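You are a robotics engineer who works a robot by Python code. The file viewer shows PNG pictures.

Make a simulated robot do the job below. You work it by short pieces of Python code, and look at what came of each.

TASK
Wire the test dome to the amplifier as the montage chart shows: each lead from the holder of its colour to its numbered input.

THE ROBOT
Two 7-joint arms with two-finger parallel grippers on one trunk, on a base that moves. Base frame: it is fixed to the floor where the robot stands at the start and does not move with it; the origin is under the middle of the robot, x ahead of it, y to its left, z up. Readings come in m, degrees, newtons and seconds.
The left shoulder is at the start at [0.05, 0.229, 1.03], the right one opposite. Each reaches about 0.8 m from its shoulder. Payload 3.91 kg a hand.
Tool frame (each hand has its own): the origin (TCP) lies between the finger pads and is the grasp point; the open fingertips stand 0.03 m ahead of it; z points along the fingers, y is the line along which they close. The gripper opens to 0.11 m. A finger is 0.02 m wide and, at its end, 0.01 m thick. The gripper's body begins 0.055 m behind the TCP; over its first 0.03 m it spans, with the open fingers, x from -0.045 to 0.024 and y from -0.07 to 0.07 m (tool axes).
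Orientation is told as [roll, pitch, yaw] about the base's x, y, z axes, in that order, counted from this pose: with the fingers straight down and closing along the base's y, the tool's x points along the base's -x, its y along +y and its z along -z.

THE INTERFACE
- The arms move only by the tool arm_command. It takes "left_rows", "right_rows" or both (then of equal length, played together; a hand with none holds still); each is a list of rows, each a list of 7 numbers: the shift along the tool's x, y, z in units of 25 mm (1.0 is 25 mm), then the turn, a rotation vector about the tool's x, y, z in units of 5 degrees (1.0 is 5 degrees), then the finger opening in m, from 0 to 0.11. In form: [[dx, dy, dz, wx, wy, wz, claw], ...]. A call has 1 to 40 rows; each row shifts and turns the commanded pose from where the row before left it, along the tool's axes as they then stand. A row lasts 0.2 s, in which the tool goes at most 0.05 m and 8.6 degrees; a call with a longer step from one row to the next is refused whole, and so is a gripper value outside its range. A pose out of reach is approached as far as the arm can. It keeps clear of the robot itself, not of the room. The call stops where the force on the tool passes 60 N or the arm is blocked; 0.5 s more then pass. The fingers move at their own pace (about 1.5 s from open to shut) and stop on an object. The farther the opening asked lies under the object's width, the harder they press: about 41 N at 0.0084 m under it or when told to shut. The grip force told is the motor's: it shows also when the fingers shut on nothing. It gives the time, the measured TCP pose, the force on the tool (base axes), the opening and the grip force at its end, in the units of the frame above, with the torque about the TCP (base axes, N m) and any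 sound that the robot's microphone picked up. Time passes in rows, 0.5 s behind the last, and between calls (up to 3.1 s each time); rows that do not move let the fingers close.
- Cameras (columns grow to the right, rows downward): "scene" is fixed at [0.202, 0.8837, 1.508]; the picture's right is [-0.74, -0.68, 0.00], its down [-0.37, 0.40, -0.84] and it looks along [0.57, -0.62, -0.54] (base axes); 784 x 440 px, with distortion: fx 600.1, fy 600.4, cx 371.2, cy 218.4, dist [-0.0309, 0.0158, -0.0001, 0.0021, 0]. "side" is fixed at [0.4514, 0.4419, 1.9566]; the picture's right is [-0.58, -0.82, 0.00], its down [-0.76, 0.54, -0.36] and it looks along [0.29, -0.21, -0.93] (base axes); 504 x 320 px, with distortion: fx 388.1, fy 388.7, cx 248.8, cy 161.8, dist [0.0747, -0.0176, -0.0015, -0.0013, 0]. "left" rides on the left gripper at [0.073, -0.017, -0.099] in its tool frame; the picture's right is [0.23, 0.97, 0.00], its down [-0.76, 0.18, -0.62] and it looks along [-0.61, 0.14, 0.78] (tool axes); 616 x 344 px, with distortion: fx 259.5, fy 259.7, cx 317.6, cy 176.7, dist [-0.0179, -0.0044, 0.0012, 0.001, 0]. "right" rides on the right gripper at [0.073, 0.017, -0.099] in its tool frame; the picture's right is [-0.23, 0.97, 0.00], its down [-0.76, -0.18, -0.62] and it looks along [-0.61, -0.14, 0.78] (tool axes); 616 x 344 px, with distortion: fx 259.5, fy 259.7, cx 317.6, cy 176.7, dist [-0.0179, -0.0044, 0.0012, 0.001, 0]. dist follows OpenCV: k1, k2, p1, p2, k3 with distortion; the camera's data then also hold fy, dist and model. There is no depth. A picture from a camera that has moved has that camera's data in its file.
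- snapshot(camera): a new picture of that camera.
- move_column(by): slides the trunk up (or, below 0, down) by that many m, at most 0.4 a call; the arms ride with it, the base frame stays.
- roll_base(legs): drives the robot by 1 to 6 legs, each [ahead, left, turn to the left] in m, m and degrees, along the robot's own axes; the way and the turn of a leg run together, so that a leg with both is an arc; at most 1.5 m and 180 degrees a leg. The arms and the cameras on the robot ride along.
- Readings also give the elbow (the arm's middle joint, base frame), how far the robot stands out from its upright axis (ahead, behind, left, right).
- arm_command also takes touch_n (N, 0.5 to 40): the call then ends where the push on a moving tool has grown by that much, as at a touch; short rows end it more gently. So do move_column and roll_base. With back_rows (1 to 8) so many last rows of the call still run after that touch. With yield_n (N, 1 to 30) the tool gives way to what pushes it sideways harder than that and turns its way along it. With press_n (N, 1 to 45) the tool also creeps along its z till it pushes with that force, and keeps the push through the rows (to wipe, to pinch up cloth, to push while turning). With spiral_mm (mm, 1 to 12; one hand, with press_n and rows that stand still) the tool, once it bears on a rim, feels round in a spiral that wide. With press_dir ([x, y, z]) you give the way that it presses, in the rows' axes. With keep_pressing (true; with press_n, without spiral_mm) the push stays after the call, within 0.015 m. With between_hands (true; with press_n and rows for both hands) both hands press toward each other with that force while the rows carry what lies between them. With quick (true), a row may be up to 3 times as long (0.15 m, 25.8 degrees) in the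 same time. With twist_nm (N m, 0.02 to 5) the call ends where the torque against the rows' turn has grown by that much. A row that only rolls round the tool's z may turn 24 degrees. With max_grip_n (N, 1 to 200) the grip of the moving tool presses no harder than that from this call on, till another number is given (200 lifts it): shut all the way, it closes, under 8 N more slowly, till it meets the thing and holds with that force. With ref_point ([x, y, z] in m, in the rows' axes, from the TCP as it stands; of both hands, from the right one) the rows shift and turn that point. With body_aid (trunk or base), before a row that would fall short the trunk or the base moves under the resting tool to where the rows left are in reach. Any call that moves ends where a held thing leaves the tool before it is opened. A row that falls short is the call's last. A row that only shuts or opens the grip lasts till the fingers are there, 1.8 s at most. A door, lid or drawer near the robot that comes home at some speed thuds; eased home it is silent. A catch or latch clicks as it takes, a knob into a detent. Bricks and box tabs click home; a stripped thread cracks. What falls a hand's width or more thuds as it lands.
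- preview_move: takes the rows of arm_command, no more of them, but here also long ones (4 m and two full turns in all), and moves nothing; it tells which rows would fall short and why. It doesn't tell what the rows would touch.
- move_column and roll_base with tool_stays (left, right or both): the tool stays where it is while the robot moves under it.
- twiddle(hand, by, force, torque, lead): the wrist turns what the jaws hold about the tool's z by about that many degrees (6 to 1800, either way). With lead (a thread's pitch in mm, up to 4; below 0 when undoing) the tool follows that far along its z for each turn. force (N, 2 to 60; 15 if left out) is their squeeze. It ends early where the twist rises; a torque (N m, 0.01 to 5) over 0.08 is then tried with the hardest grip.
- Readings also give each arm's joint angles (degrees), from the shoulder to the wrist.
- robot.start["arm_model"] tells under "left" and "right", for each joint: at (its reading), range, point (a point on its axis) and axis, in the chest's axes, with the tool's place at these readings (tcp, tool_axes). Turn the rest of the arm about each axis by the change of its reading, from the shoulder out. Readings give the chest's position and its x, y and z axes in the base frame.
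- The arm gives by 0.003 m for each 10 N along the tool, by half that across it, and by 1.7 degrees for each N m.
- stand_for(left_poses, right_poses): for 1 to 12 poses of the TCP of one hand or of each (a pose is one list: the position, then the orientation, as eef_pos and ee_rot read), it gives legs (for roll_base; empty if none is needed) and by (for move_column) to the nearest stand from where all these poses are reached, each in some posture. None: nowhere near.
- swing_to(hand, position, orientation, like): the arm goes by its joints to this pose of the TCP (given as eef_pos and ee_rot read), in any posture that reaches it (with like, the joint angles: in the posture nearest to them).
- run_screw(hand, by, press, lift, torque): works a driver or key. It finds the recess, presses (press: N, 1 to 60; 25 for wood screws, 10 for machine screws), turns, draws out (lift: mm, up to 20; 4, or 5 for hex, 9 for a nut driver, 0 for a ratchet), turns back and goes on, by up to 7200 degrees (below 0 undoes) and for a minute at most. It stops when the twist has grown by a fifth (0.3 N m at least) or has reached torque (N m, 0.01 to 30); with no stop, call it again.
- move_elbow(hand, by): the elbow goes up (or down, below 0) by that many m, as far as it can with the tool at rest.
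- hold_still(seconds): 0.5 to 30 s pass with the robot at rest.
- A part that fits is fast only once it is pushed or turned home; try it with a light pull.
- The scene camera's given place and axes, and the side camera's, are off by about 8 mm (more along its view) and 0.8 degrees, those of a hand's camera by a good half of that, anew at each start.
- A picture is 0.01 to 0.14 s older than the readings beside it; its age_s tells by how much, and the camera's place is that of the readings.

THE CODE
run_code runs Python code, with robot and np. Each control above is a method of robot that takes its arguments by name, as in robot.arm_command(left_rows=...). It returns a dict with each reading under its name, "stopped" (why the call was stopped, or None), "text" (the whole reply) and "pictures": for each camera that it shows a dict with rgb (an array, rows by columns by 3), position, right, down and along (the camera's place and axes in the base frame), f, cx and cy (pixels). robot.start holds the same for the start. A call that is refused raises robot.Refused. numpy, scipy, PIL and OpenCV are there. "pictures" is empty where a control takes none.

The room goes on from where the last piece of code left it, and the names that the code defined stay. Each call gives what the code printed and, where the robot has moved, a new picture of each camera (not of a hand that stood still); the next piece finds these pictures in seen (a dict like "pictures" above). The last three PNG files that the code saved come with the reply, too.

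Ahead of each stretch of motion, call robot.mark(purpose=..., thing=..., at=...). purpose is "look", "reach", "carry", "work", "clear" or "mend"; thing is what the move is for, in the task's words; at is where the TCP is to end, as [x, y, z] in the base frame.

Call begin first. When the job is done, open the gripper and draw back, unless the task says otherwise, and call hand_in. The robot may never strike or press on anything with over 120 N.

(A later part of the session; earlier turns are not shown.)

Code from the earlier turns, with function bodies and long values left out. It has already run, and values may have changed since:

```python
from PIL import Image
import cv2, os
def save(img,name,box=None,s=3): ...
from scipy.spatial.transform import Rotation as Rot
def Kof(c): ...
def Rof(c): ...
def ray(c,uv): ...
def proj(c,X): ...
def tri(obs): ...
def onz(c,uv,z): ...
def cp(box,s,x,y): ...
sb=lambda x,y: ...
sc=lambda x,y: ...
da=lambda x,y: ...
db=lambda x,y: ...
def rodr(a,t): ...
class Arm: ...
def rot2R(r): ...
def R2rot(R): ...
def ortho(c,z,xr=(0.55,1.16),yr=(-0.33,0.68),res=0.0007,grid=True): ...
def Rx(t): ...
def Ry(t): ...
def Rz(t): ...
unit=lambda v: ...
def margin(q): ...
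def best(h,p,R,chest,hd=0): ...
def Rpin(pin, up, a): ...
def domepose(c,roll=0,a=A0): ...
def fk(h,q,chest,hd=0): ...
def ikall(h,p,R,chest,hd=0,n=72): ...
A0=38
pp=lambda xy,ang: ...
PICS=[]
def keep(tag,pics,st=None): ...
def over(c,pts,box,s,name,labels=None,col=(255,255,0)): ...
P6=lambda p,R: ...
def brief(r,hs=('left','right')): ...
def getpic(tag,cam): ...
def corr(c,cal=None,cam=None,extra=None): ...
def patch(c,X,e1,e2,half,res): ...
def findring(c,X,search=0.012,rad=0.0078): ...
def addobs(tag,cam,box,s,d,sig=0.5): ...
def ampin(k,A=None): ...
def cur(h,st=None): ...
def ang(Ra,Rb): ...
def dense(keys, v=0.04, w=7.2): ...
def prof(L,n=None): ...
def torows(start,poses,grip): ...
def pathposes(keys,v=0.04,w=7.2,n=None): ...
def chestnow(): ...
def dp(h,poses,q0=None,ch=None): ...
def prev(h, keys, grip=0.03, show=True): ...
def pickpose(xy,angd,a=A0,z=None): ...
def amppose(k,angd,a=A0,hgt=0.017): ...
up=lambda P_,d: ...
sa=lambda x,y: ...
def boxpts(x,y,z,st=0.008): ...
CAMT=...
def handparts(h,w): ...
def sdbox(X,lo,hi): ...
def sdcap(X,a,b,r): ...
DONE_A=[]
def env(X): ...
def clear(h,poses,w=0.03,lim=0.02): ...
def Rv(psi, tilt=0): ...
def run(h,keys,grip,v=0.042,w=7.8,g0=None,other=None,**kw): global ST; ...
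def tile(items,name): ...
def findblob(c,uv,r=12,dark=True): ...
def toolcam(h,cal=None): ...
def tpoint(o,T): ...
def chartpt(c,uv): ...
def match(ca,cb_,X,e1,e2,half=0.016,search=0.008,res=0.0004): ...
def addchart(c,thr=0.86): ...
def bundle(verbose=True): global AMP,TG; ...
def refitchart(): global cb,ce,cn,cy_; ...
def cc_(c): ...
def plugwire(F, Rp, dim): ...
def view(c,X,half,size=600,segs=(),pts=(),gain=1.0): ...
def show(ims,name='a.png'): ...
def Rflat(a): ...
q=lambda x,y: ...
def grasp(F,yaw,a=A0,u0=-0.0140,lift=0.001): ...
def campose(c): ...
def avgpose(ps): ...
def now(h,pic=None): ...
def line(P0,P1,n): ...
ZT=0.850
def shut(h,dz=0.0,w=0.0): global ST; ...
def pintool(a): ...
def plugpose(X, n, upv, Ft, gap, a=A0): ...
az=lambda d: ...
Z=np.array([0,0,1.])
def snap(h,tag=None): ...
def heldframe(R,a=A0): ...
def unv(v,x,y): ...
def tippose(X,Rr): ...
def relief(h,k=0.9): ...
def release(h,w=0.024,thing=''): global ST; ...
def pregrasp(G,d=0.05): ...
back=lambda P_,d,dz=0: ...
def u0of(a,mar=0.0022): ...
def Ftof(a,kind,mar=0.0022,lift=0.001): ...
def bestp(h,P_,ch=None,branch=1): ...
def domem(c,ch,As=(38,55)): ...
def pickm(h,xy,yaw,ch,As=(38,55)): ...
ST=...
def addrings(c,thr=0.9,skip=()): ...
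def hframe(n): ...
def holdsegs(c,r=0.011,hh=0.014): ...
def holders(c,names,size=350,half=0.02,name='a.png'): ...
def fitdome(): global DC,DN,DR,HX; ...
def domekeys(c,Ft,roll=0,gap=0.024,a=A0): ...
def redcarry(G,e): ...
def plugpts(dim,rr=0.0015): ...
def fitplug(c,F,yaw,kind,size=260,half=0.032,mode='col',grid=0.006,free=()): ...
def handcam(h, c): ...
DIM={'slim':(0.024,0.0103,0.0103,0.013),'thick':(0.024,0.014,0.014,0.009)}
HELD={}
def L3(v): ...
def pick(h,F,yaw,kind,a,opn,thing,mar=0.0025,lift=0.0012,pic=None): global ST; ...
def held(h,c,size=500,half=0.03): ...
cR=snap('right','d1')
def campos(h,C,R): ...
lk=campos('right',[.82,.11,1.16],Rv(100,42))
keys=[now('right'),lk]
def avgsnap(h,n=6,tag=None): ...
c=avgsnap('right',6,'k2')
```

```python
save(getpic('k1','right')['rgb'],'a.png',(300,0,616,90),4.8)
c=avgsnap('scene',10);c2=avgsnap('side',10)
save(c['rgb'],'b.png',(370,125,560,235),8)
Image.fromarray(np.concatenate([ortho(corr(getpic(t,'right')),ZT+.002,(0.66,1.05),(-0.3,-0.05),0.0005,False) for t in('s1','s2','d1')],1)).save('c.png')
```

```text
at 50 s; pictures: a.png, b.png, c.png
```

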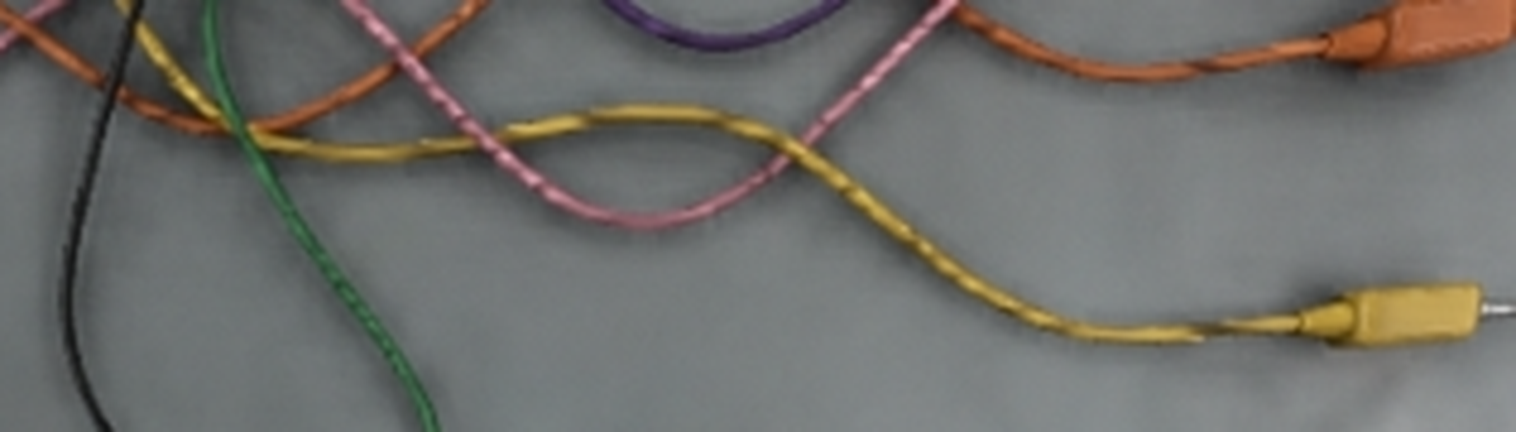

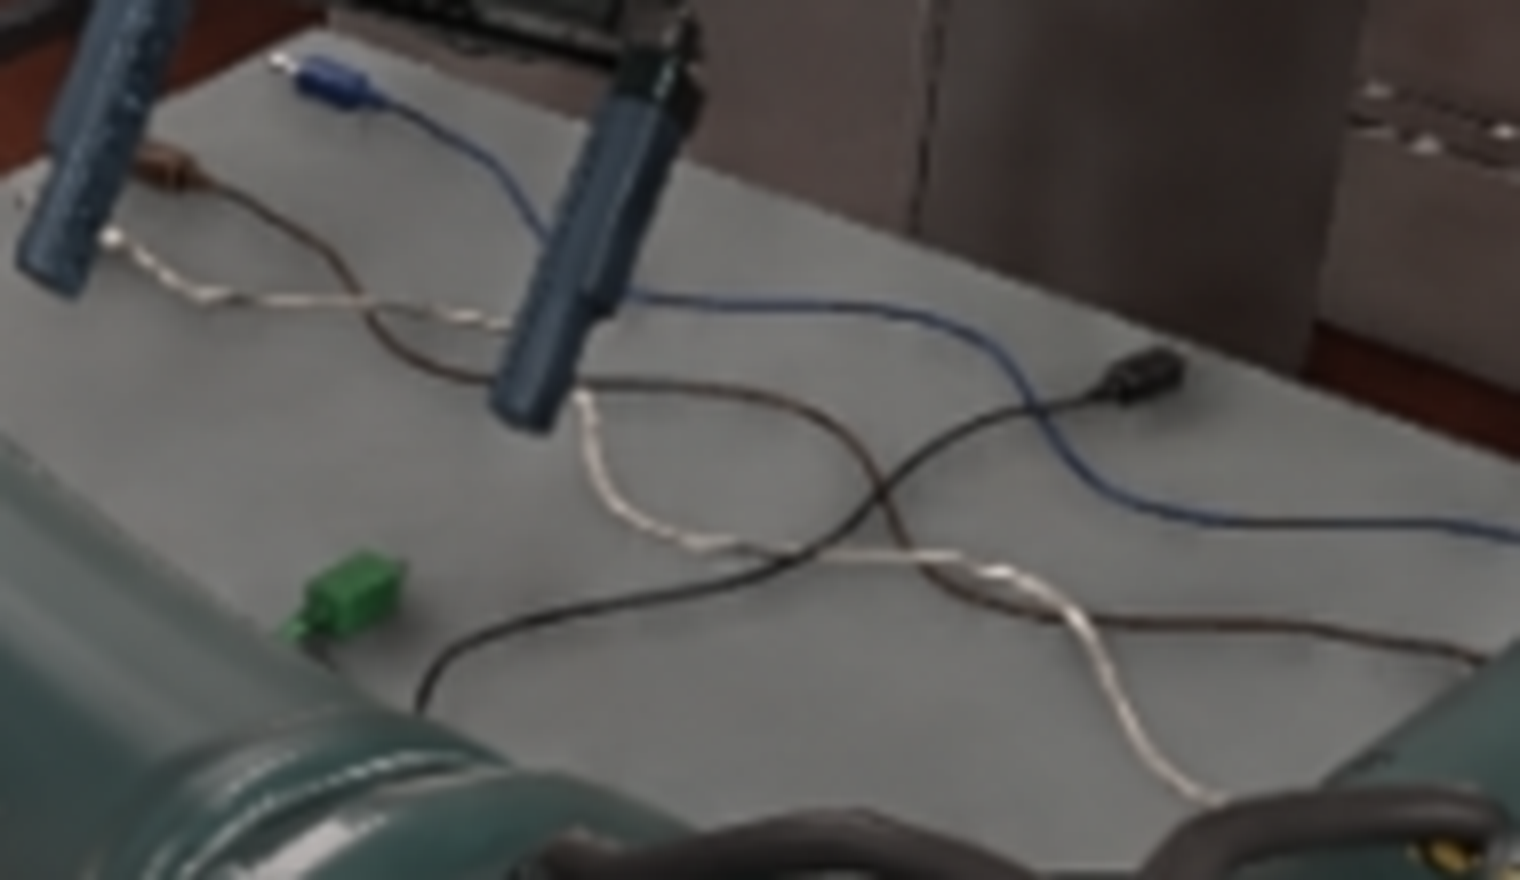

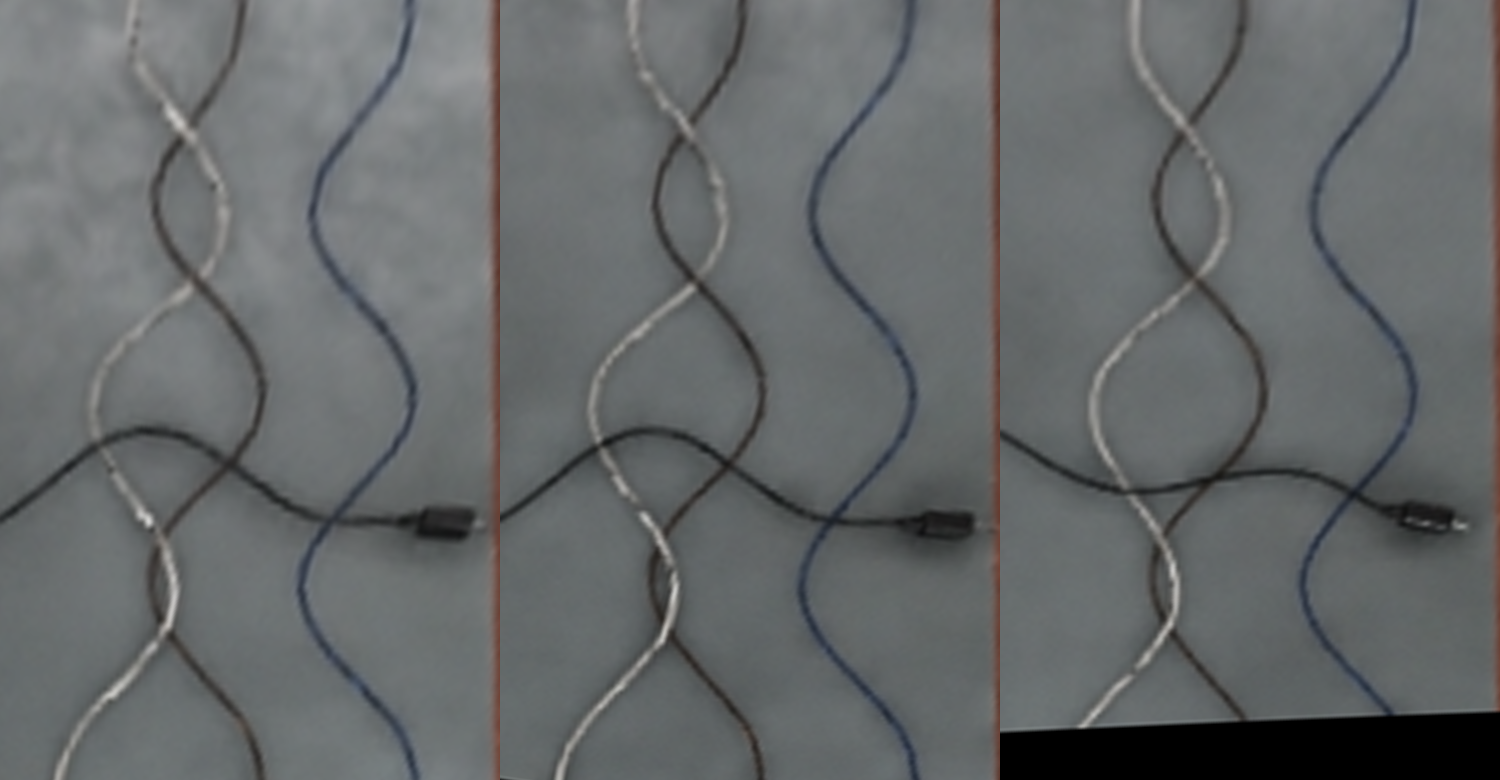

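```python
def sat(im,k=3.0):
    lab=cv2.cvtColor(im,cv2.COLOR_RGB2LAB).astype(float);lab[...,1:]=128+(lab[...,1:]-np.median(lab[...,1:].reshape(-1,2),0))*k;lab[...,0]=np.clip(lab[...,0]*1.4,0,255)
    return cv2.cvtColor(np.clip(lab,0,255).astype(np.uint8),cv2.COLOR_LAB2RGB)
X=np.array([.79,-.217,.853]);X2=np.array([.803,-.227,.853])
show([sat(view(corr(getpic(t,h)),x,.03,300)[0]) for t,h,x in [('s1','right',X),('s2','right',X),('s3','right',X),('d1','right',X2),('start','scene',X)]])
ck=corr(getpic('k2','right'));cd=corr(c2);cr=corr(getpic('d1','right'))
qa=lambda x,y:cp((130,10),5.5,x,y)
print('bight',tri([(ck,qa(830,437)),(cd,cp((150,60),6,628,708)),(cr,cp((190,0),3.6,893,148))]))
print('black pin',tri([(ck,qa(1078,503)),(cr,cp((190,0),3.6,841,207))]),'black cone',tri([(ck,qa(1275,457)),(cd,cp((150,60),6,532,603)),(cr,cp((190,0),3.6,836,270))]))
print('yellow',onz(ck,qa(687,905),.857),tri([(ck,qa(687,905)),(cd,cp((150,60),6,836,696)),(cr,cp((190,0),3.6,740,42))]))
show([view(ck,[.78,.21,.86],.05,750,gain=1.6),view(cd,[.78,.21,.86],.05,750,gain=1.6)],'b.png')
```

```text
bight (array([0.7395, 0.2187, 0.8943]), [np.float64(0.0028130438143382144), np.float64(0.0023681347575884603), np.float64(0.0016932081289809304)])
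black pin (array([0.7824, 0.2105, 0.8636]), [np.float64(0.001698285862625025), np.float64(0.001698285862624958)]) black cone (array([0.8237, 0.2203, 0.8595]), [np.float64(0.0011830914401754255), np.float64(0.0005634188162927325), np.float64(0.0012990404604678062)])
yellow [0.6933 0.1277 0.857 ] (array([0.6948, 0.1252, 0.859 ]), [np.float64(0.0025139044719422183), np.float64(0.0008337704244049195), np.float64(0.002095476532261741)])
at 50 s; pictures: a.png, b.png
```

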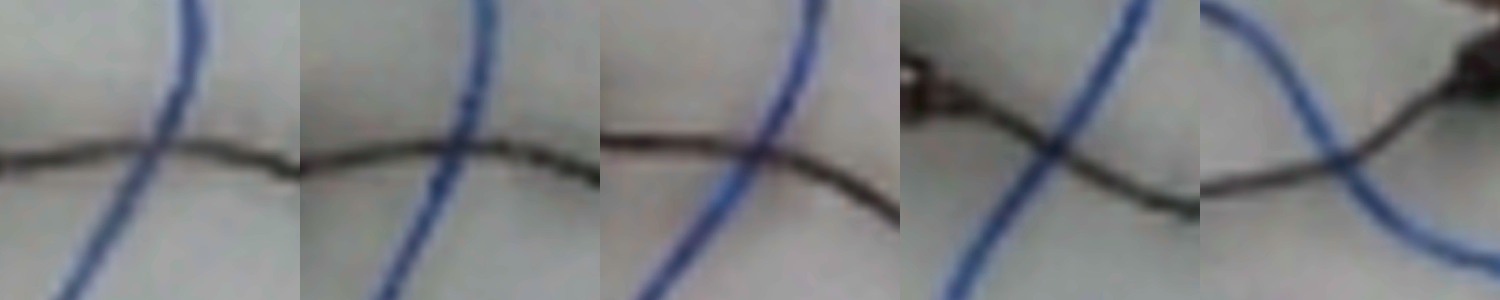

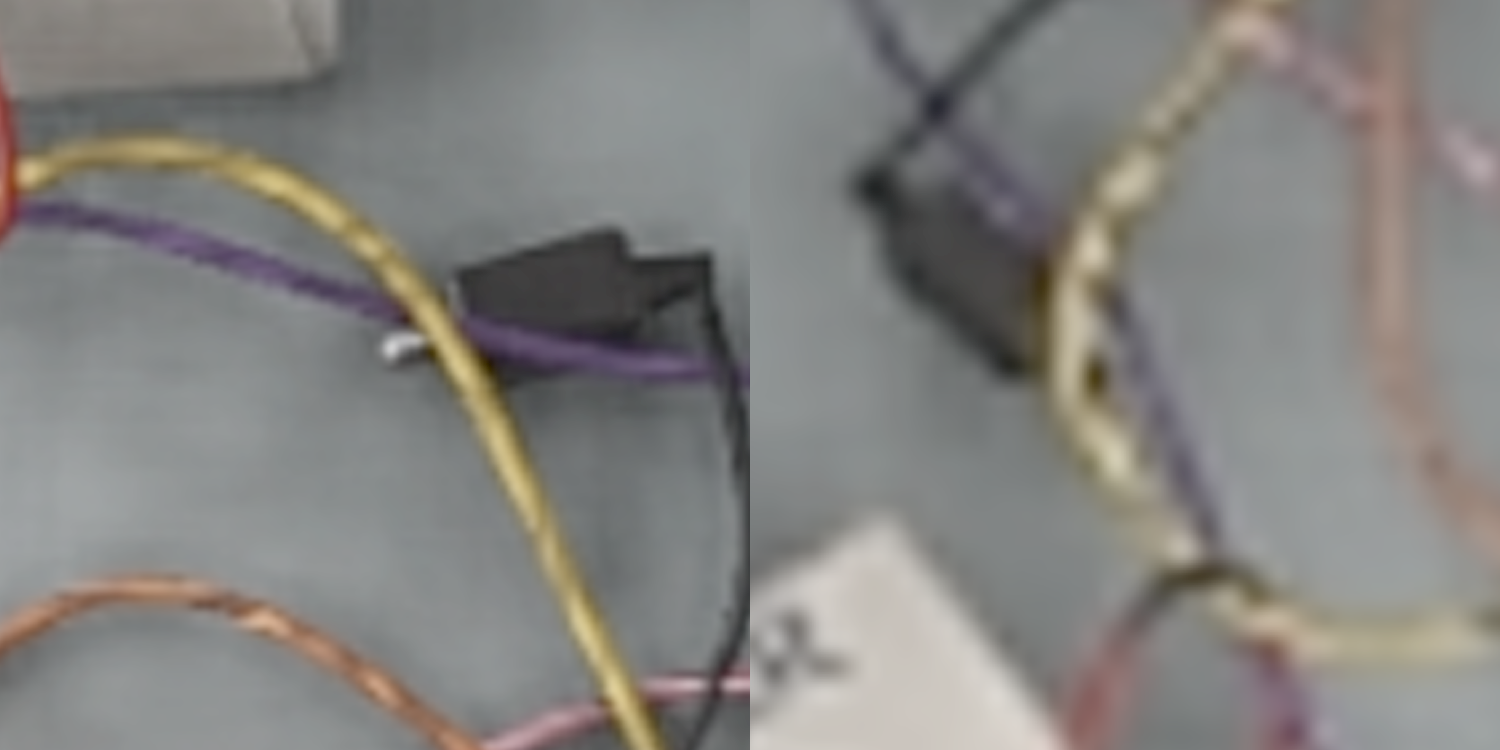

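```python
H=HELD['left'];pn,upv=pintool(H['a']);Ct=H['Ft']-0.036*pn
def bycone(X,R): return np.array(X)-R@Ct,R
Gp=grasp([.83,.476],90,H['a'],u0of(52,0.0025),0.002)
s0=now('left',snap('left'))
kl=[s0,bycone([.67,.435,1.07],Rv(55,10)),bycone([.77,.42,1.09],Rv(72,20)),bycone([.83,.45,1.02],Rv(88,32)),up(Gp,0.03),Gp]
print(clear('left',pathposes(kl),0.024,0.025));okl=prev('left',kl,0.0)
Fb=np.array([1.104,-.256,0]);Gb=grasp(Fb,0,A0,u0of(A0));preb=pregrasp(Gb)
sr=now('right',snap('right'))
kr=[sr,(np.array([.92,-.1,1.03]),Rv(50,50)),preb]
prev('right',kr+[Gb])
for la in (270,290,310):
    e=amppose(11,la)
    k2=kr+[Gb,up(Gb,.08),(np.array([.88,0.0,1.1]),Rv(330,10)),(np.array([.68,.24,1.08]),Rv(la+10,-25)),up(e,.04),e];print(la,end=' ');prev('right',k2)
```

```text
tip-table 2@14 fing-plate 10@14 tip-plate 15@13 body-amp 16@14 fing-table 22@14
rows 15 | own: margin 24 step 7 end [  83.   22. -120.   69. -116.   81.  133.] | every row is in reach
rows 18 | own: margin 5 step 10 end [  34.   54.  -48.   74. -158.   34.   54.] | every row is in reach
270 rows 42 | own: margin 0 step 68 end [  93.  -10. -121.   99.   47.  -32.   65.] | right hand would fall short: row 38, 39, 40 (row 38: the arm would meet the robot's body; short by 0.034 m and 4.0 degrees; another posture of the arm reaches the last pose; with body_aid the robot looks for a place from which the rows are in reach)
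290 rows 42 | own: margin 6 step 12 end [  40.   -3.  -68.   92. -130.   71.  162.] | every row is in reach
310 rows 42 | own: margin 6 step 11 end [ 66.  -2. -92.  82. -91.  53. 142.] | every row is in reach
at 50 s; pictures: scene, side
```

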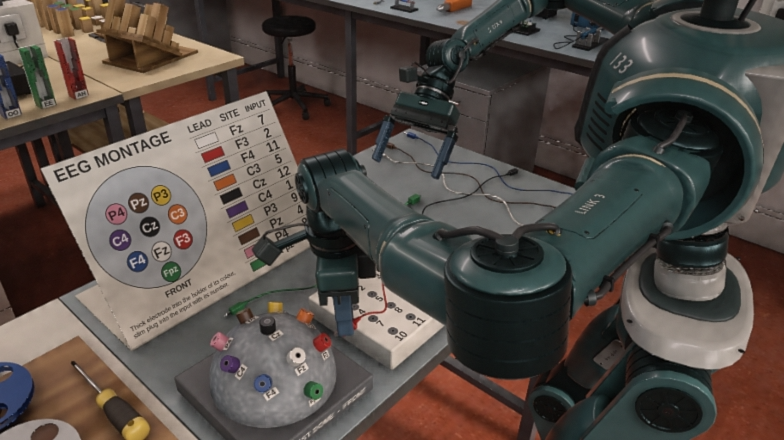

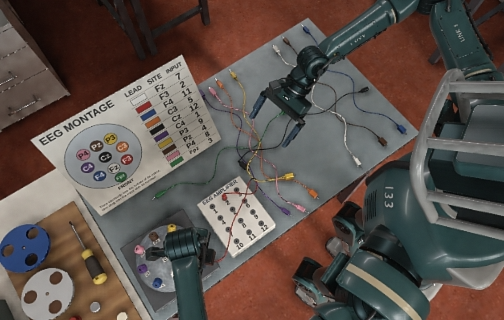

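```python
CMD={}
def run2(plans,v=0.04,w=7.6,settle=1,**kw):
    # plans: {hand:(keys,grip)}; grip is a number or (times,values)
    global ST
    n=max(len(pathposes(k,v,w)) for k,g in plans.values());rows={}
    for h,(k,g) in plans.items():
        po=pathposes(k,v,w,n);po+=[po[-1]]*settle
        gs=np.full(len(po),g) if np.isscalar(g) else np.interp(np.linspace(0,1,len(po)),*g);rows[h+'_rows']=torows(k[0],po,gs)
    N=n+settle;step=int(np.ceil(N/np.ceil(N/40)))
    for i in range(0,N,step):
        r=robot.arm_command(**{k:x[i:i+step] for k,x in rows.items()},**kw);ST=r
        if r['stopped']: break
    brief(r,list(plans))
    for h,(k,g) in plans.items():
        p,R=cur(h);print(h,'off',((p-k[-1][0])*1e3).round(1),round(ang(R,k[-1][1]),2),'rows',N)
    return not r['stopped']
_b=brief
def brief(r,hs=('left','right')):
    print('t',r.get('time_s'),'stop:',(r['stopped'] or '')[:90],'heard:',r.get('heard'))
    for h in hs: print(' ',h,r[h+'_eef_pos'],'F',r[h+'_contact_force'],'w',r[h+'_width'],'q',[int(x) for x in r[h+'_joint angles']])
    ex=[k for k in r if k not in robot.start and 'allow a turn' not in k and 'mean force' not in k and 'stopped' not in k and k!='heard']
    if ex: print({k:r[k] for k in ex})
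robot.mark(purpose='mend',thing="red lead's electrode, laid aside while its wire is caught under other leads",at=L3(Gp[0]))
ok=run2({'left':(kl,0.0),'right':(kr,0.026)},v=0.03,w=6)
```

```text
t 54.6 stop:  heard: None
  left [0.8301, 0.4472, 0.8833] F [-0.5, 0.0, 0.9] w 0.0138 q [80, 23, -115, 68, -120, 82, 131]
  right [1.0559, -0.258, 0.9253] F [-0.1, 0.3, -1.4] w 0.0255 q [75, 65, -107, 84, -159, 31, 87]
left off [ 0.1 -0.2  1.8] 0.5 rows 21
right off [ 1.2 -2.  -1.7] 0.38 rows 21
at 55 s; pictures: scene, right, left, side
```

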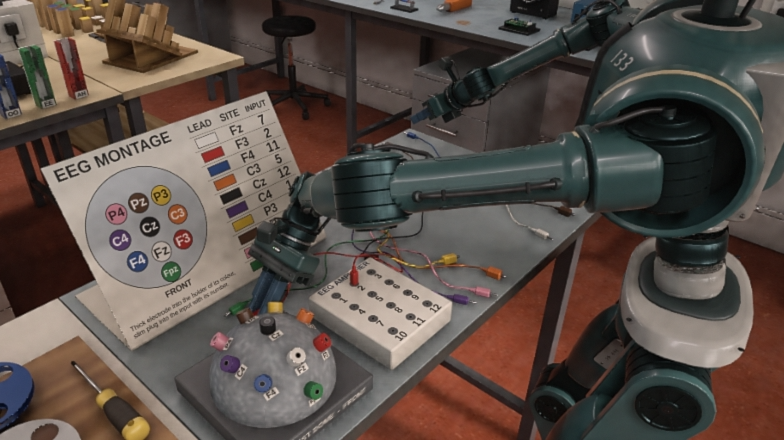

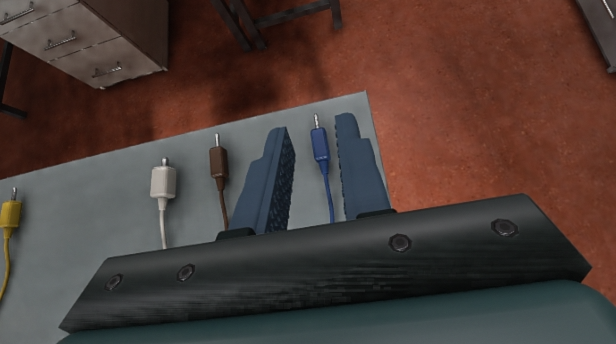

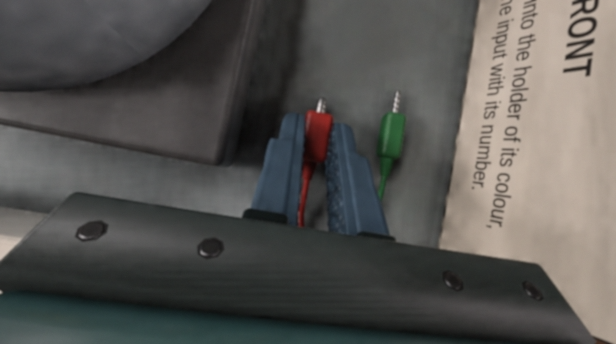

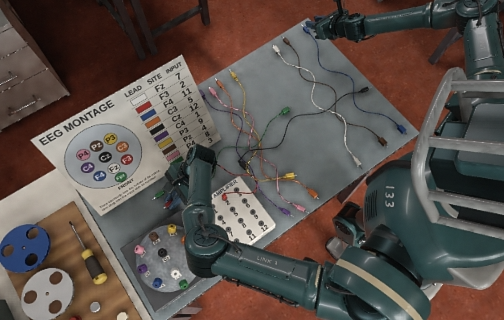

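```python
keep('b0',{k:seen[k] for k in('right','left')})
cr=handcam('right',seen['right'])
Fb,yb,v=fitplug(cr,[1.104,-.256],0,'slim');Fw_,yw_,v2=fitplug(cr,[1.102,-.12],0,'thick',mode='lum');Fbr,ybr,v3=fitplug(cr,[1.107,-.17],0,'slim');show([v,v2,v3])
Gb=grasp(Fb,yb,A0,u0of(A0));Ft0=Ftof(A0,'slim')
def ampkey(k,la,Ft,gap,a=A0): return plugpose(ampin(k),Z,az(la),Ft,gap,a)
def bluecarry(G,Ft,a):
    e=ampkey(11,300,Ft,0.026,a)
    return [G,(G[0]+[-0.02,0.005,0.08],G[1]),(np.array([.90,-0.05,1.10]),Rv(340,15)),(np.array([.76,.2,1.12]),Rv(315,-15)),(np.array([.66,.32,1.08]),Rv(302,-32)),up(e,.035),e]
k2=[now('right')]+bluecarry(Gb,Ft0,A0);prev('right',k2);print(clear('right',pathposes(k2),0.012,0.03))
save(snap('side')['rgb'],'b.png',(180,120,330,250),6)
```

```text
fit [ 1.1048 -0.2532  0.8551] yaw 0.6 moved [0.8 2.8 0. ] 
fit [ 1.1013 -0.1112  0.857 ] yaw 8.1 moved [-0.7  8.8  0. ] 
fit [ 1.1074 -0.1681  0.8551] yaw 2.0 moved [0.4 1.9 0. ] 
rows 28 | own: margin 7 step 11 end [  97.   -7. -122.   90.  -63.   21.  153.] | every row is in reach
tip-table 1@1 fing-table 16@1 body-table 25@1 tip-amp 28@27
at 55 s; pictures: scene, side, a.png, b.png
```

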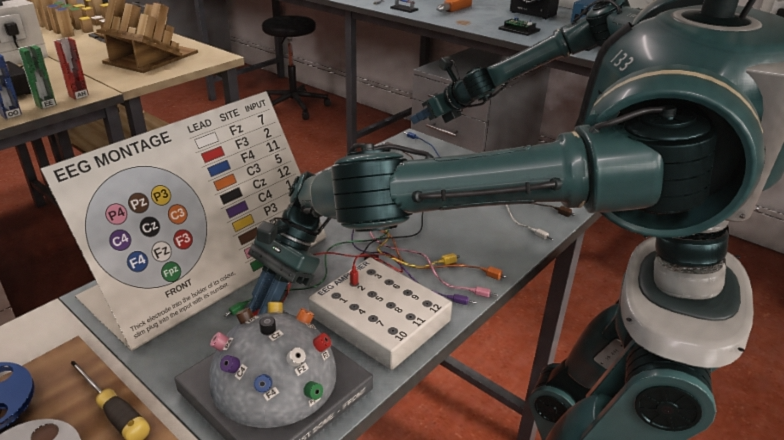

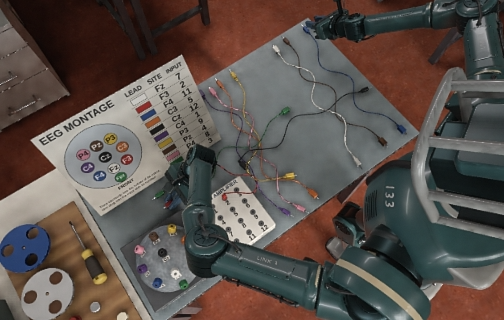

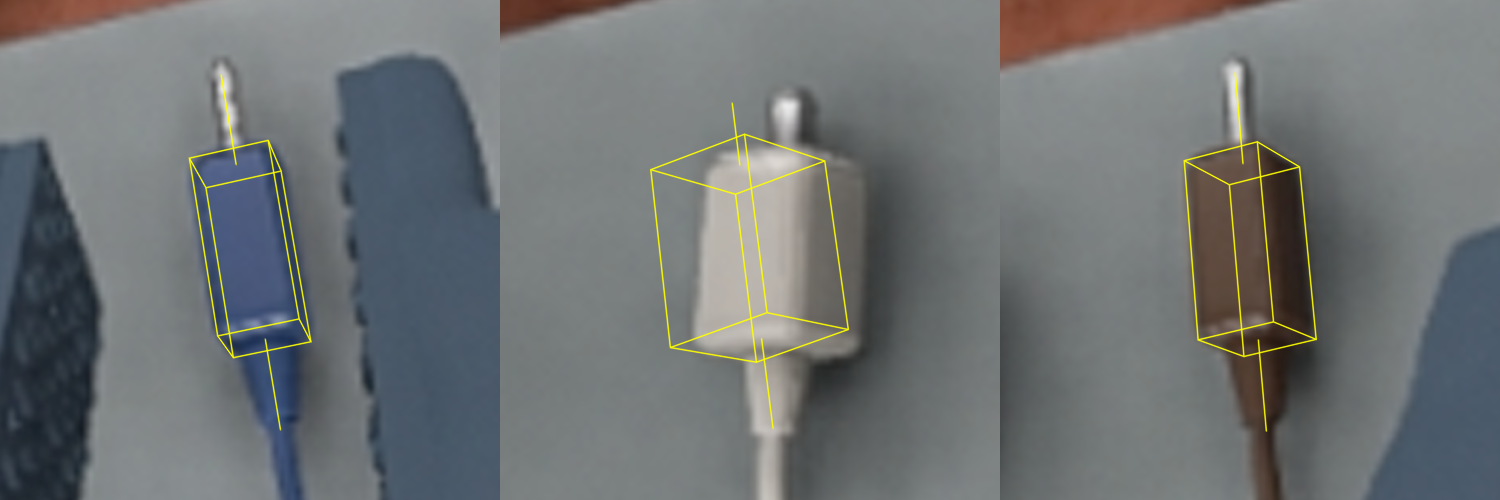

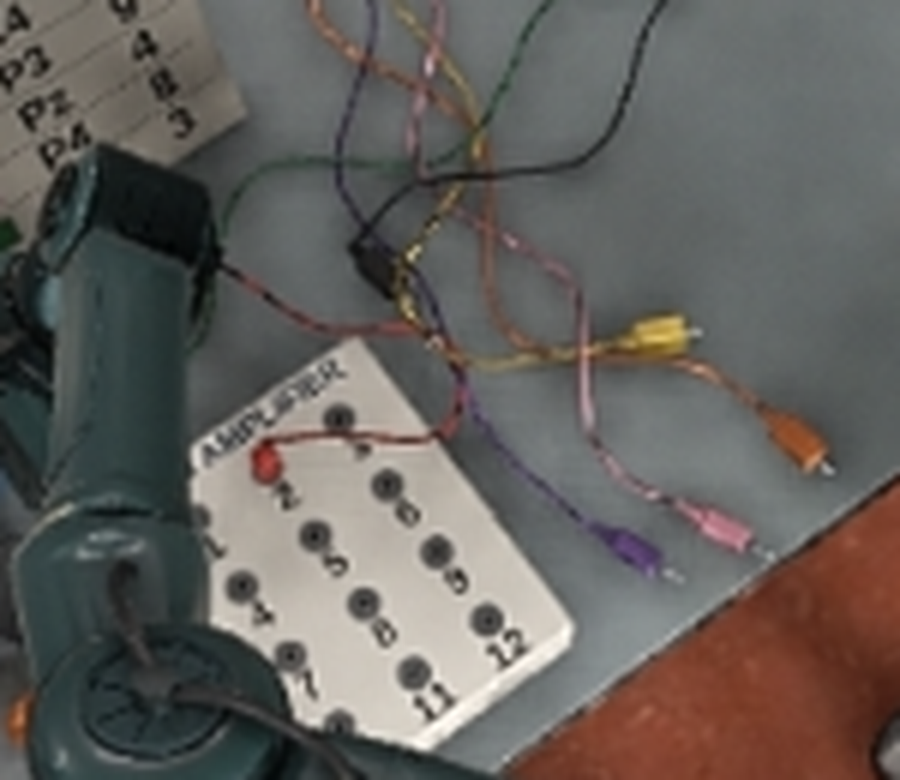

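```python
DIM['slim']=(0.024,0.0103,0.0103,0.014)
def leash(poses,Ft,a,start,Lw=0.47):
    X=np.array(start[:2],float);tr=[];Ct=Ft-0.036*pintool(a)[0]
    for p,R in poses:
        C=p+R@Ct;r=np.sqrt(max(Lw**2-(C[2]-ZT)**2,0));d=X-C[:2]
        if np.linalg.norm(d)>r: X=C[:2]+unit(d)*r;tr.append(X.round(3).tolist())
    return tr
def bluecarry(G,Ft,a):
    e=ampkey(11,305,Ft,0.026,a)
    return [G,(G[0]+[-0.02,0.005,0.08],G[1]),(np.array([.89,-0.10,1.23]),Rv(345,35)),(np.array([.82,.16,1.25]),Rv(325,20)),(np.array([.73,.28,1.2]),Rv(312,-5)),(np.array([.65,.32,1.07]),Rv(305,-32)),up(e,.03),e]
k2=[now('right')]+bluecarry(Gb,Ft0,A0);ok=prev('right',k2);print(leash(pathposes(k2),Ft0,A0,(.637,-.26)))
for xy,yw in [((.73,-.02),-90),((.70,-.08),-100),((.66,-.13),-90)]: print(xy,[int(bestp('left',grasp(xy,yw,a,u0of(a)))[0]) for a in(42,52,62)])
if ok:
    s0=now('left');robot.mark(purpose='clear',thing="red lead's electrode",at=[0.8,0.47,1.07])
    d=s0[1].T@[0,0,-0.002]/0.025
    ST=robot.arm_command(left_rows=[[float(d[0]),float(d[1]),float(d[2]),0,0,0,0.0],[0,0,0,0,0,0,0.024]])
    s0=(s0[0]-[0,0,.002],s0[1])
    run2({'left':([s0,(s0[0]+[0,-0.01,0.05],s0[1]),(np.array([.79,.48,1.07]),Rv(45,5))],([0,.5,1],[.024,.024,.03]))},settle=0)
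    okp=pick('right',Fb,yb,'slim',A0,0.024,"blue lead's slim plug",pic=snap('right'))
    H=HELD['right'];keys=bluecarry(H['G'],H['Ft'],H['a'])
    if okp and prev('right',keys,0.0):
        robot.mark(purpose='carry',thing="blue lead's slim plug to input 11",at=L3(keys[-1][0]-[0,0,.026]))
        run2({'right':(keys,0.0)},v=0.035)
```

```text
rows 33 | own: margin 6 step 10 end [  85.   -2. -109.   87.  -75.   35.  149.] | every row is in reach
[[0.653, -0.245], [0.67, -0.223], [0.687, -0.197], [0.703, -0.168], [0.716, -0.138], [0.727, -0.106], [0.734, -0.076], [0.737, -0.055], [0.738, -0.04], [0.738, -0.03], [0.738, -0.027]]
(0.73, -0.02) [39, 36, 31]
(0.7, -0.08) [29, 26, 21]
(0.66, -0.13) [26, 22, 16]
t 57.9 stop:  heard: None
  left [0.789, 0.4805, 1.0683] F [0.0, -0.4, -0.6] w 0.0317 q [98, 51, -98, 85, -89, 86, 63]
left off [-1.   0.5 -1.7] 0.34 rows 11
clear: tip-table 1@6
t 60.2 stop:  heard: None
  right [1.0724, -0.2544, 0.8771] F [0.3, -0.4, 1.1] w 0.0107 q [64, 58, -98, 73, -164, 26, 88]
Ft [ 2.1 -0.  39.3] planned [ 2.3  0.  38.9] a 37.9
rows 32 | own: margin 12 step 10 end [  85.   -2. -109.   87.  -75.   36.  150.] | every row is in reach
t 68.0 stop:  heard: None
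  right [0.6358, 0.3076, 0.9489] F [0.1, 0.1, 0.6] w 0.0106 q [82, 0, -105, 87, -79, 39, 151]
right off [ 1.2 -0.2 -3.3] 0.41 rows 37
at 68 s; pictures: scene, right, left, side
```

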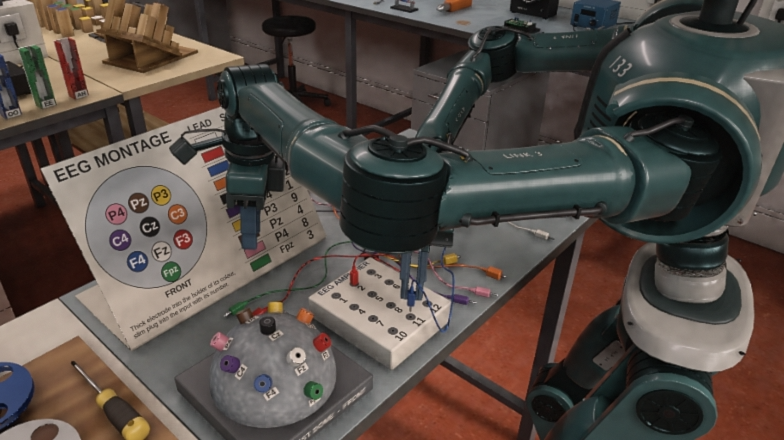

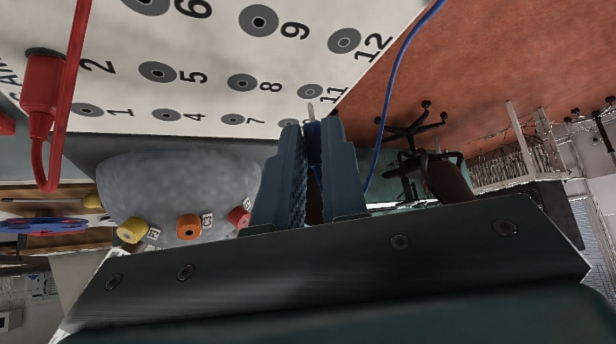

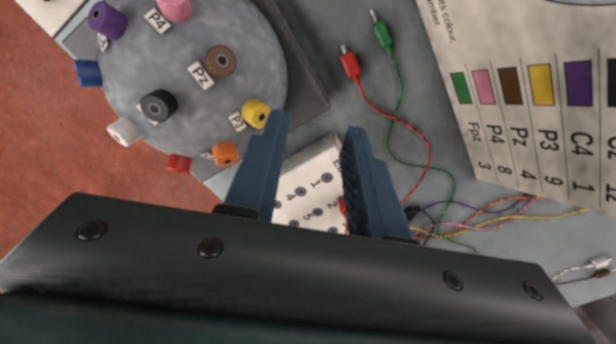

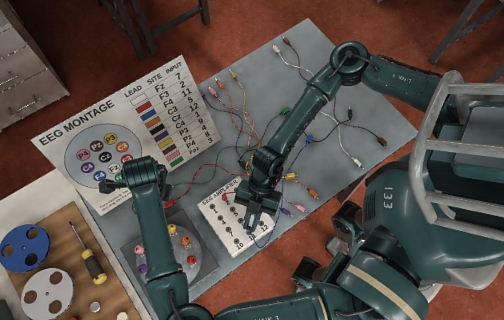

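```python
AV={}
def aim(h,X,n,tag,second='scene',half=0.028,ring=True):
    keep(tag,{h:seen[h]});c=PICS[-1];H=HELD[h];p,R=now(h,c);ch=handcam(h,c)
    Fw=p+R@H['Ft'];Rp=heldframe(R,H['a']);dim=DIM[H['kind']];tip=Fw+dim[3]*Rp[:,0];sg=plugwire(Fw,Rp,dim)
    c2=avgsnap(second,4);c2=corr(c2) if second in('scene','side') else handcam(second,c2)
    if ring: uv,s_,o=findring(ch,X,0.005);print('ring',round(float(s_),2),(o*1e3).round(1))
    d=tip-X;print('tip-hole',(d*1e3).round(1),'along %.1f'%(d@n*1e3),'tilt %.1f'%np.degrees(np.arccos(-Rp[:,0]@n)))
    m=(tip+X)/2;AV.update(h=h,ch=ch,c2=c2,v1=view(ch,m,half,500,sg[-2:-1],[X],gain=1.3),v2=view(c2,m,half,500,sg[-2:-1],[X],gain=1.3),pose=(p,R),tip=tip,X=X,n=np.array(n,float))
    show([AV['v1'],AV['v2'],view(c2,m,half,500,gain=1.3)])
aim('right',ampin(11),Z,'b1')
addrings(PICS[-1],0.88,skip=(11,))
```

```text
ring 0.96 [0.4 0.8]
tip-hole [1.4 0.4 8.4] along 8.4 tilt 0.4
b1 right [(4, [0.0, 1.2]), (5, [0.2, 1.2]), (7, [0.4, 1.0]), (8, [0.4, 1.2]), (9, [0.2, 1.4]), (12, [0.4, 1.4])]
at 68 s; pictures: a.png
```

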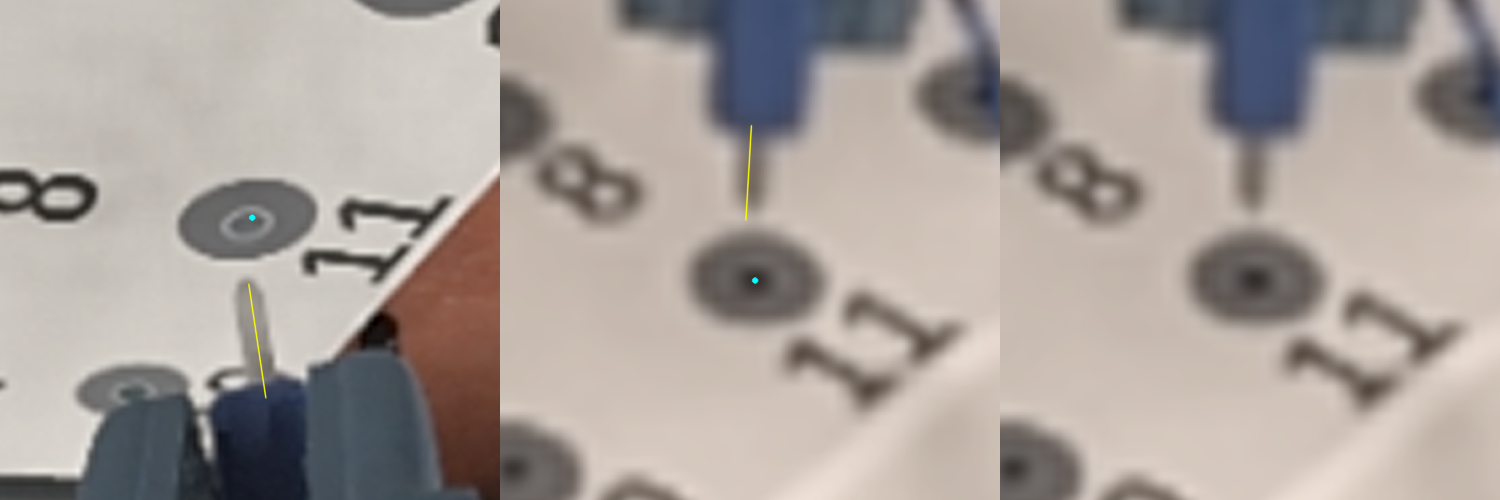

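```python
def insert(t1=None,h1=None,t2=None,h2=None,thing='',force=17,over=0.011,dlat=None):
    global ST
    h=AV['h'];n=AV['n'];p,R=AV['pose'];H=HELD[h];Lp=DIM[H['kind']][3]
    if t2 is not None:
        tp,e1=tri([(AV['ch'],unv(AV['v1'],*t1)),(AV['c2'],unv(AV['v2'],*t2))]);hl,e2=tri([(AV['ch'],unv(AV['v1'],*h1)),(AV['c2'],unv(AV['v2'],*h2))])
        print('tip vs model',((tp-AV['tip'])*1e3).round(1),'hole vs map',((hl-AV['X'])*1e3).round(1),'err',np.round([e1[0]*1e3,e2[0]*1e3],1))
    else:
        # one view: shift the model points onto the seen rays
        def snapray(X,xy):
            o,d=ray(AV['ch'],unv(AV['v1'],*xy));return o+d*((X-o)@d)
        tp=snapray(AV['tip'],t1) if t1 else AV['tip'];hl=snapray(AV['X'],h1) if h1 else AV['X']
        print('tip vs model',((tp-AV['tip'])*1e3).round(1),'hole vs map',((hl-AV['X'])*1e3).round(1))
    if dlat is not None: hl=hl+dlat
    d=hl-tp;print('shift',((d-(d@n)*n)*1e3).round(1),'gap %.1f'%(-d@n*1e3))
    Tt=R.T@(tp-p);pin=R@pintool(H['a'])[0];ax=np.cross(pin,-n);Re=Rot.from_rotvec(ax).as_matrix()@R
    tpz=lambda X:(X-Re@Tt,Re)
    a1=tpz(hl+0.003*n);k=int(round((0.003+Lp+over)/0.002))
    po=line((p,R),a1,3)+line(a1,tpz(hl-(Lp+over)*n),k)
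    robot.mark(purpose='work',thing=thing,at=L3(tpz(hl-Lp*n)[0]))
    r=robot.arm_command(**{h+'_rows':torows((p,R),po,0.0)},touch_n=force);ST=r;brief(r,[h])
    c=snap(h);p2,R2=now(h,c);e=p2+R2@Tt-hl;depth=-e@n;print('depth %.1f'%(depth*1e3),'side',((e+depth*n)*1e3).round(1))
    AV.update(Tt=Tt,hl=hl,depth=depth,heard=r.get('heard'))
    show([view(handcam(h,c),hl+0.01*n,.03,450,gain=1.4),view(corr(snap('scene')),hl+0.012*n,.035,450,gain=1.3)])
    return r.get('heard')
insert((247,279),(247,221),(253,211),(256,277),"blue lead's slim plug into input 11")
```

```text
tip vs model [ 0.4 -1.4  0.2] hole vs map [0.3 0.  0.4] err [0.3 0.4]
shift [-1.6  1.   0. ] gap 8.2
t 72.0 stop: stopped in row 17 (right hand): the force on the tool changed by as much as was asked; the heard: snap
  right [0.6344, 0.307, 0.9273] F [0.2, -0.5, 3.7] w 0.0106 q [79, -1, -106, 85, -80, 37, 149]
depth 12.7 side [-0.8 -0.2  0. ]
at 72 s; pictures: scene, right, side, a.png
```

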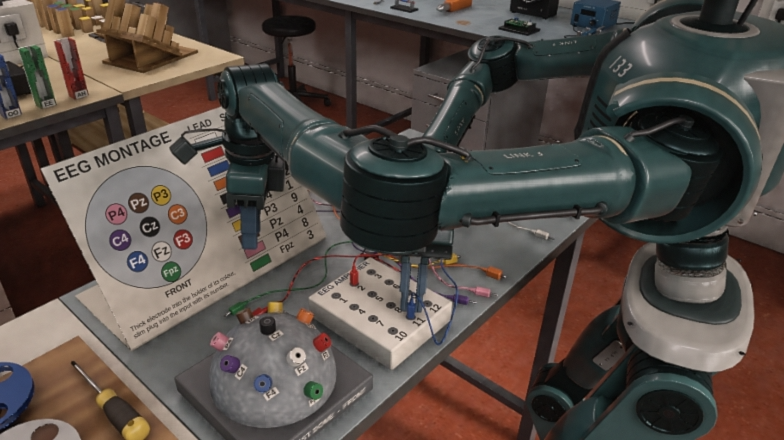

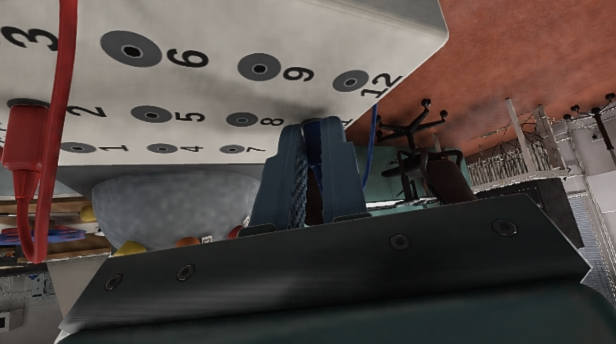

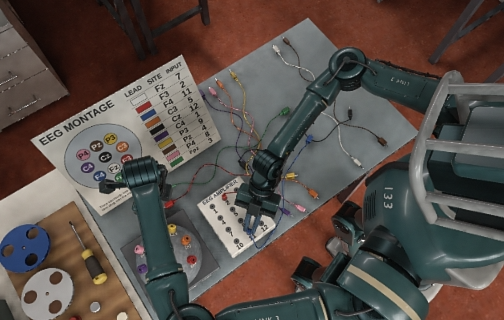

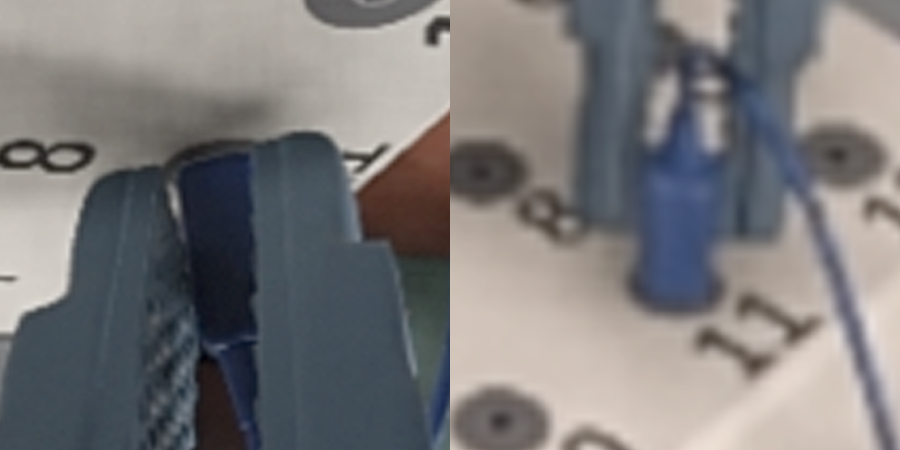

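```python
DONE_A.append(11)
cd=corr(avgsnap('side',6))
Image.fromarray(ortho(cd,ZT+.006,(0.56,0.96),(-0.3,0.3),0.0006,0.05)).save('a.png')
```

```text
at 72 s; pictures: a.png
```

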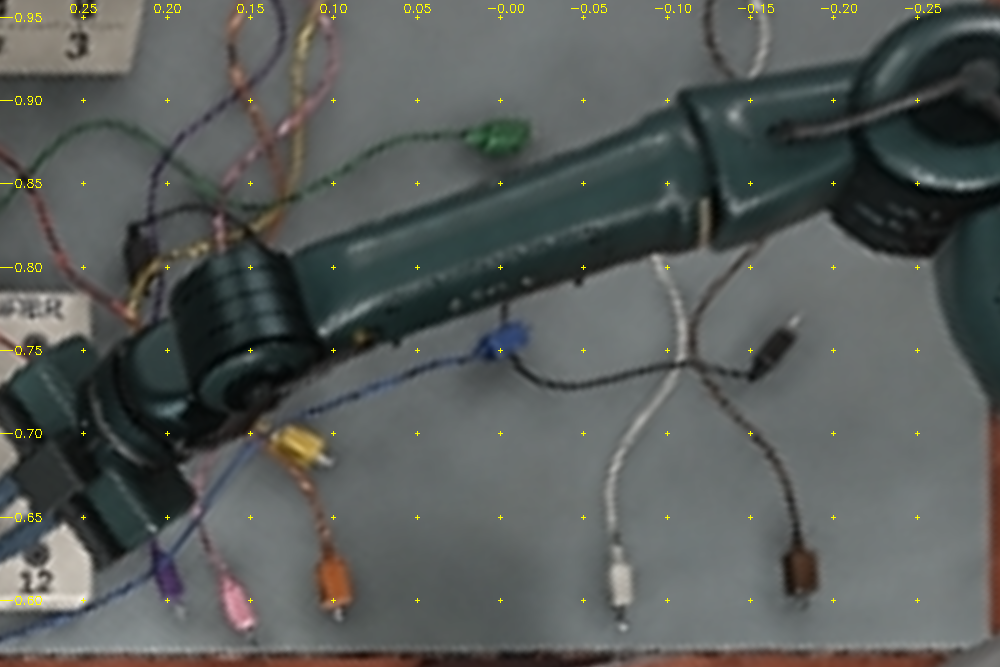

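```python
def opengrip(h,w,thing):
    global ST
    robot.mark(purpose='clear',thing=thing,at=L3(cur(h)[0]-0.05*cur(h)[1][:,2]))
    rl=relief(h,1.5) if np.linalg.norm(ST[h+'_contact_force'])>2 else None
    ST=robot.arm_command(**{h+'_rows':([rl] if rl else [])+[[0,0,0,0,0,0,w]]});brief(ST,[h])
def handgap(kl,kr,v=0.04,w=7.6):
    from scipy.spatial import cKDTree
    n=max(len(pathposes(k,v,w)) for k in(kl,kr));A=np.concatenate(list(handparts('left',.03).values()))[::4];B=np.concatenate(list(handparts('right',.03).values()))[::4]
    return min(cKDTree(A@a[1].T+a[0]).query(B@b[1].T+b[0])[0].min() for a,b in zip(pathposes(kl,v,w,n),pathposes(kr,v,w,n)))
a=50;Gl=grasp([.759,-.014],-70,a,u0of(a));prel=pregrasp(Gl,0.06)
sr=now('right',snap('right'));sl=now('left',snap('left'))
kr=[sr,back(sr,0.045,0.02),(np.array([.72,.10,1.08]),Rv(320,-10)),(np.array([.78,-.27,1.06]),Rv(325,25))]
kl=[sl,(np.array([.77,.40,1.09]),Rv(5,5)),(np.array([.75,.2,1.04]),Rv(320,20)),prel]
print(handgap(kl,kr),clear('left',pathposes(kl),0.03,.03),clear('right',pathposes(kr),0.024,.03))
if prev('right',kr) & prev('left',kl+[Gl]):
    opengrip('right',0.022,"blue lead's slim plug")
    robot.mark(purpose='reach',thing="blue lead's electrode",at=L3(Gl[0]))
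    kr[0]=now('right',snap('right'))
    run2({'left':(kl,0.03),'right':(kr,([0,.3,.6,1],[.022,.022,.03,.03]))})
```

```text
0.11752343431318775  tip-aplug 4@0 tip-amp 22@0 fing-aplug 27@0
rows 19 | own: margin 3 step 11 end [  95.   95.  -94.  141. -114.   94.   95.] | every row is in reach
rows 21 | own: margin 25 step 7 end [  57.   16.  -90.   97. -120.   45.   -4.] | left hand would fall short: row 12, 13, 14, 15, 16, 17, 18, 19, 20, 21 (row 12: the arm would meet the other arm; short by 0.029 m and 6.0 degrees; the last pose is in reach with the trunk moved by -0.35 m; with body_aid the robot looks for a place from which the rows are in reach)
at 72 s; pictures: scene, side
```

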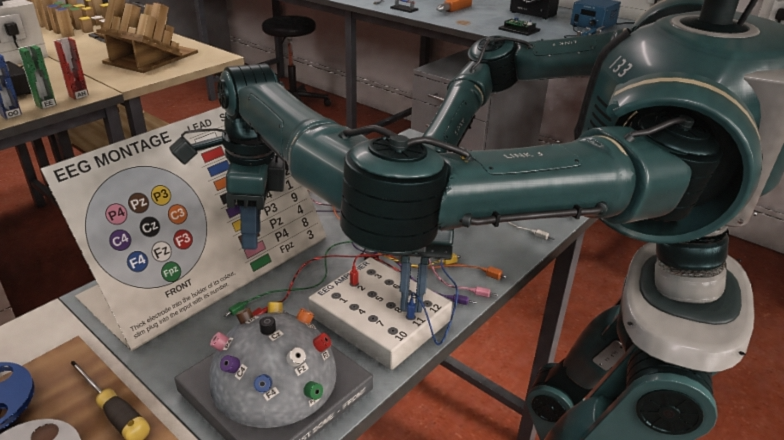

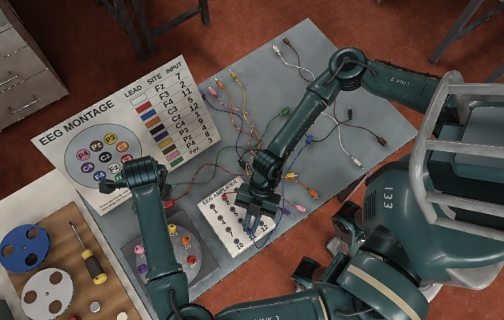

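```python
def prev2(plans,v=0.04,w=7.6):
    n=min(40,max(len(pathposes(k,v,w)) for k in plans.values()))
    t=robot.preview_move(**{h+'_rows':torows(k[0],pathposes(k,v,w,n),0.03) for h,k in plans.items()})['text'];print(t[:400]);return t.startswith('every')
kr=[sr,back(sr,0.045,0.02),(np.array([.75,.08,1.08]),Rv(320,-10)),(np.array([.87,-.27,1.06]),Rv(330,20))]
kl=[sl,(np.array([.77,.42,1.09]),Rv(0,5)),(np.array([.75,.22,1.04]),Rv(315,20)),prel]
print(handgap(kl,kr))
if prev2({'left':kl,'right':kr}):
    opengrip('right',0.022,"blue lead's slim plug")
    robot.mark(purpose='reach',thing="blue lead's electrode",at=L3(Gl[0]))
    kr[0]=now('right',snap('right'))
    run2({'left':(kl,0.03),'right':(kr,([0,.3,.6,1],[.022,.022,.03,.03]))})
```

```text
0.13920851434151144
every row is in reach
t 72.8 stop:  heard: None
  right [0.6328, 0.3094, 0.9271] F [0.0, -0.1, 0.1] w 0.022 q [79, -1, -106, 85, -80, 37, 149]
t 77.3 stop:  heard: None
  left [0.7425, 0.0328, 0.938] F [0.3, 0.2, -0.4] w 0.0294 q [73, 19, -99, 106, -112, 40, 4]
  right [0.871, -0.2713, 1.062] F [0.1, 0.1, 0.3] w 0.03 q [113, 83, -112, 119, -107, 86, 81]
left off [ 0.5 -0.  -2.2] 0.3 rows 21
right off [ 1.  -1.3  2. ] 0.36 rows 21
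at 77 s; pictures: scene, right, left, side
```

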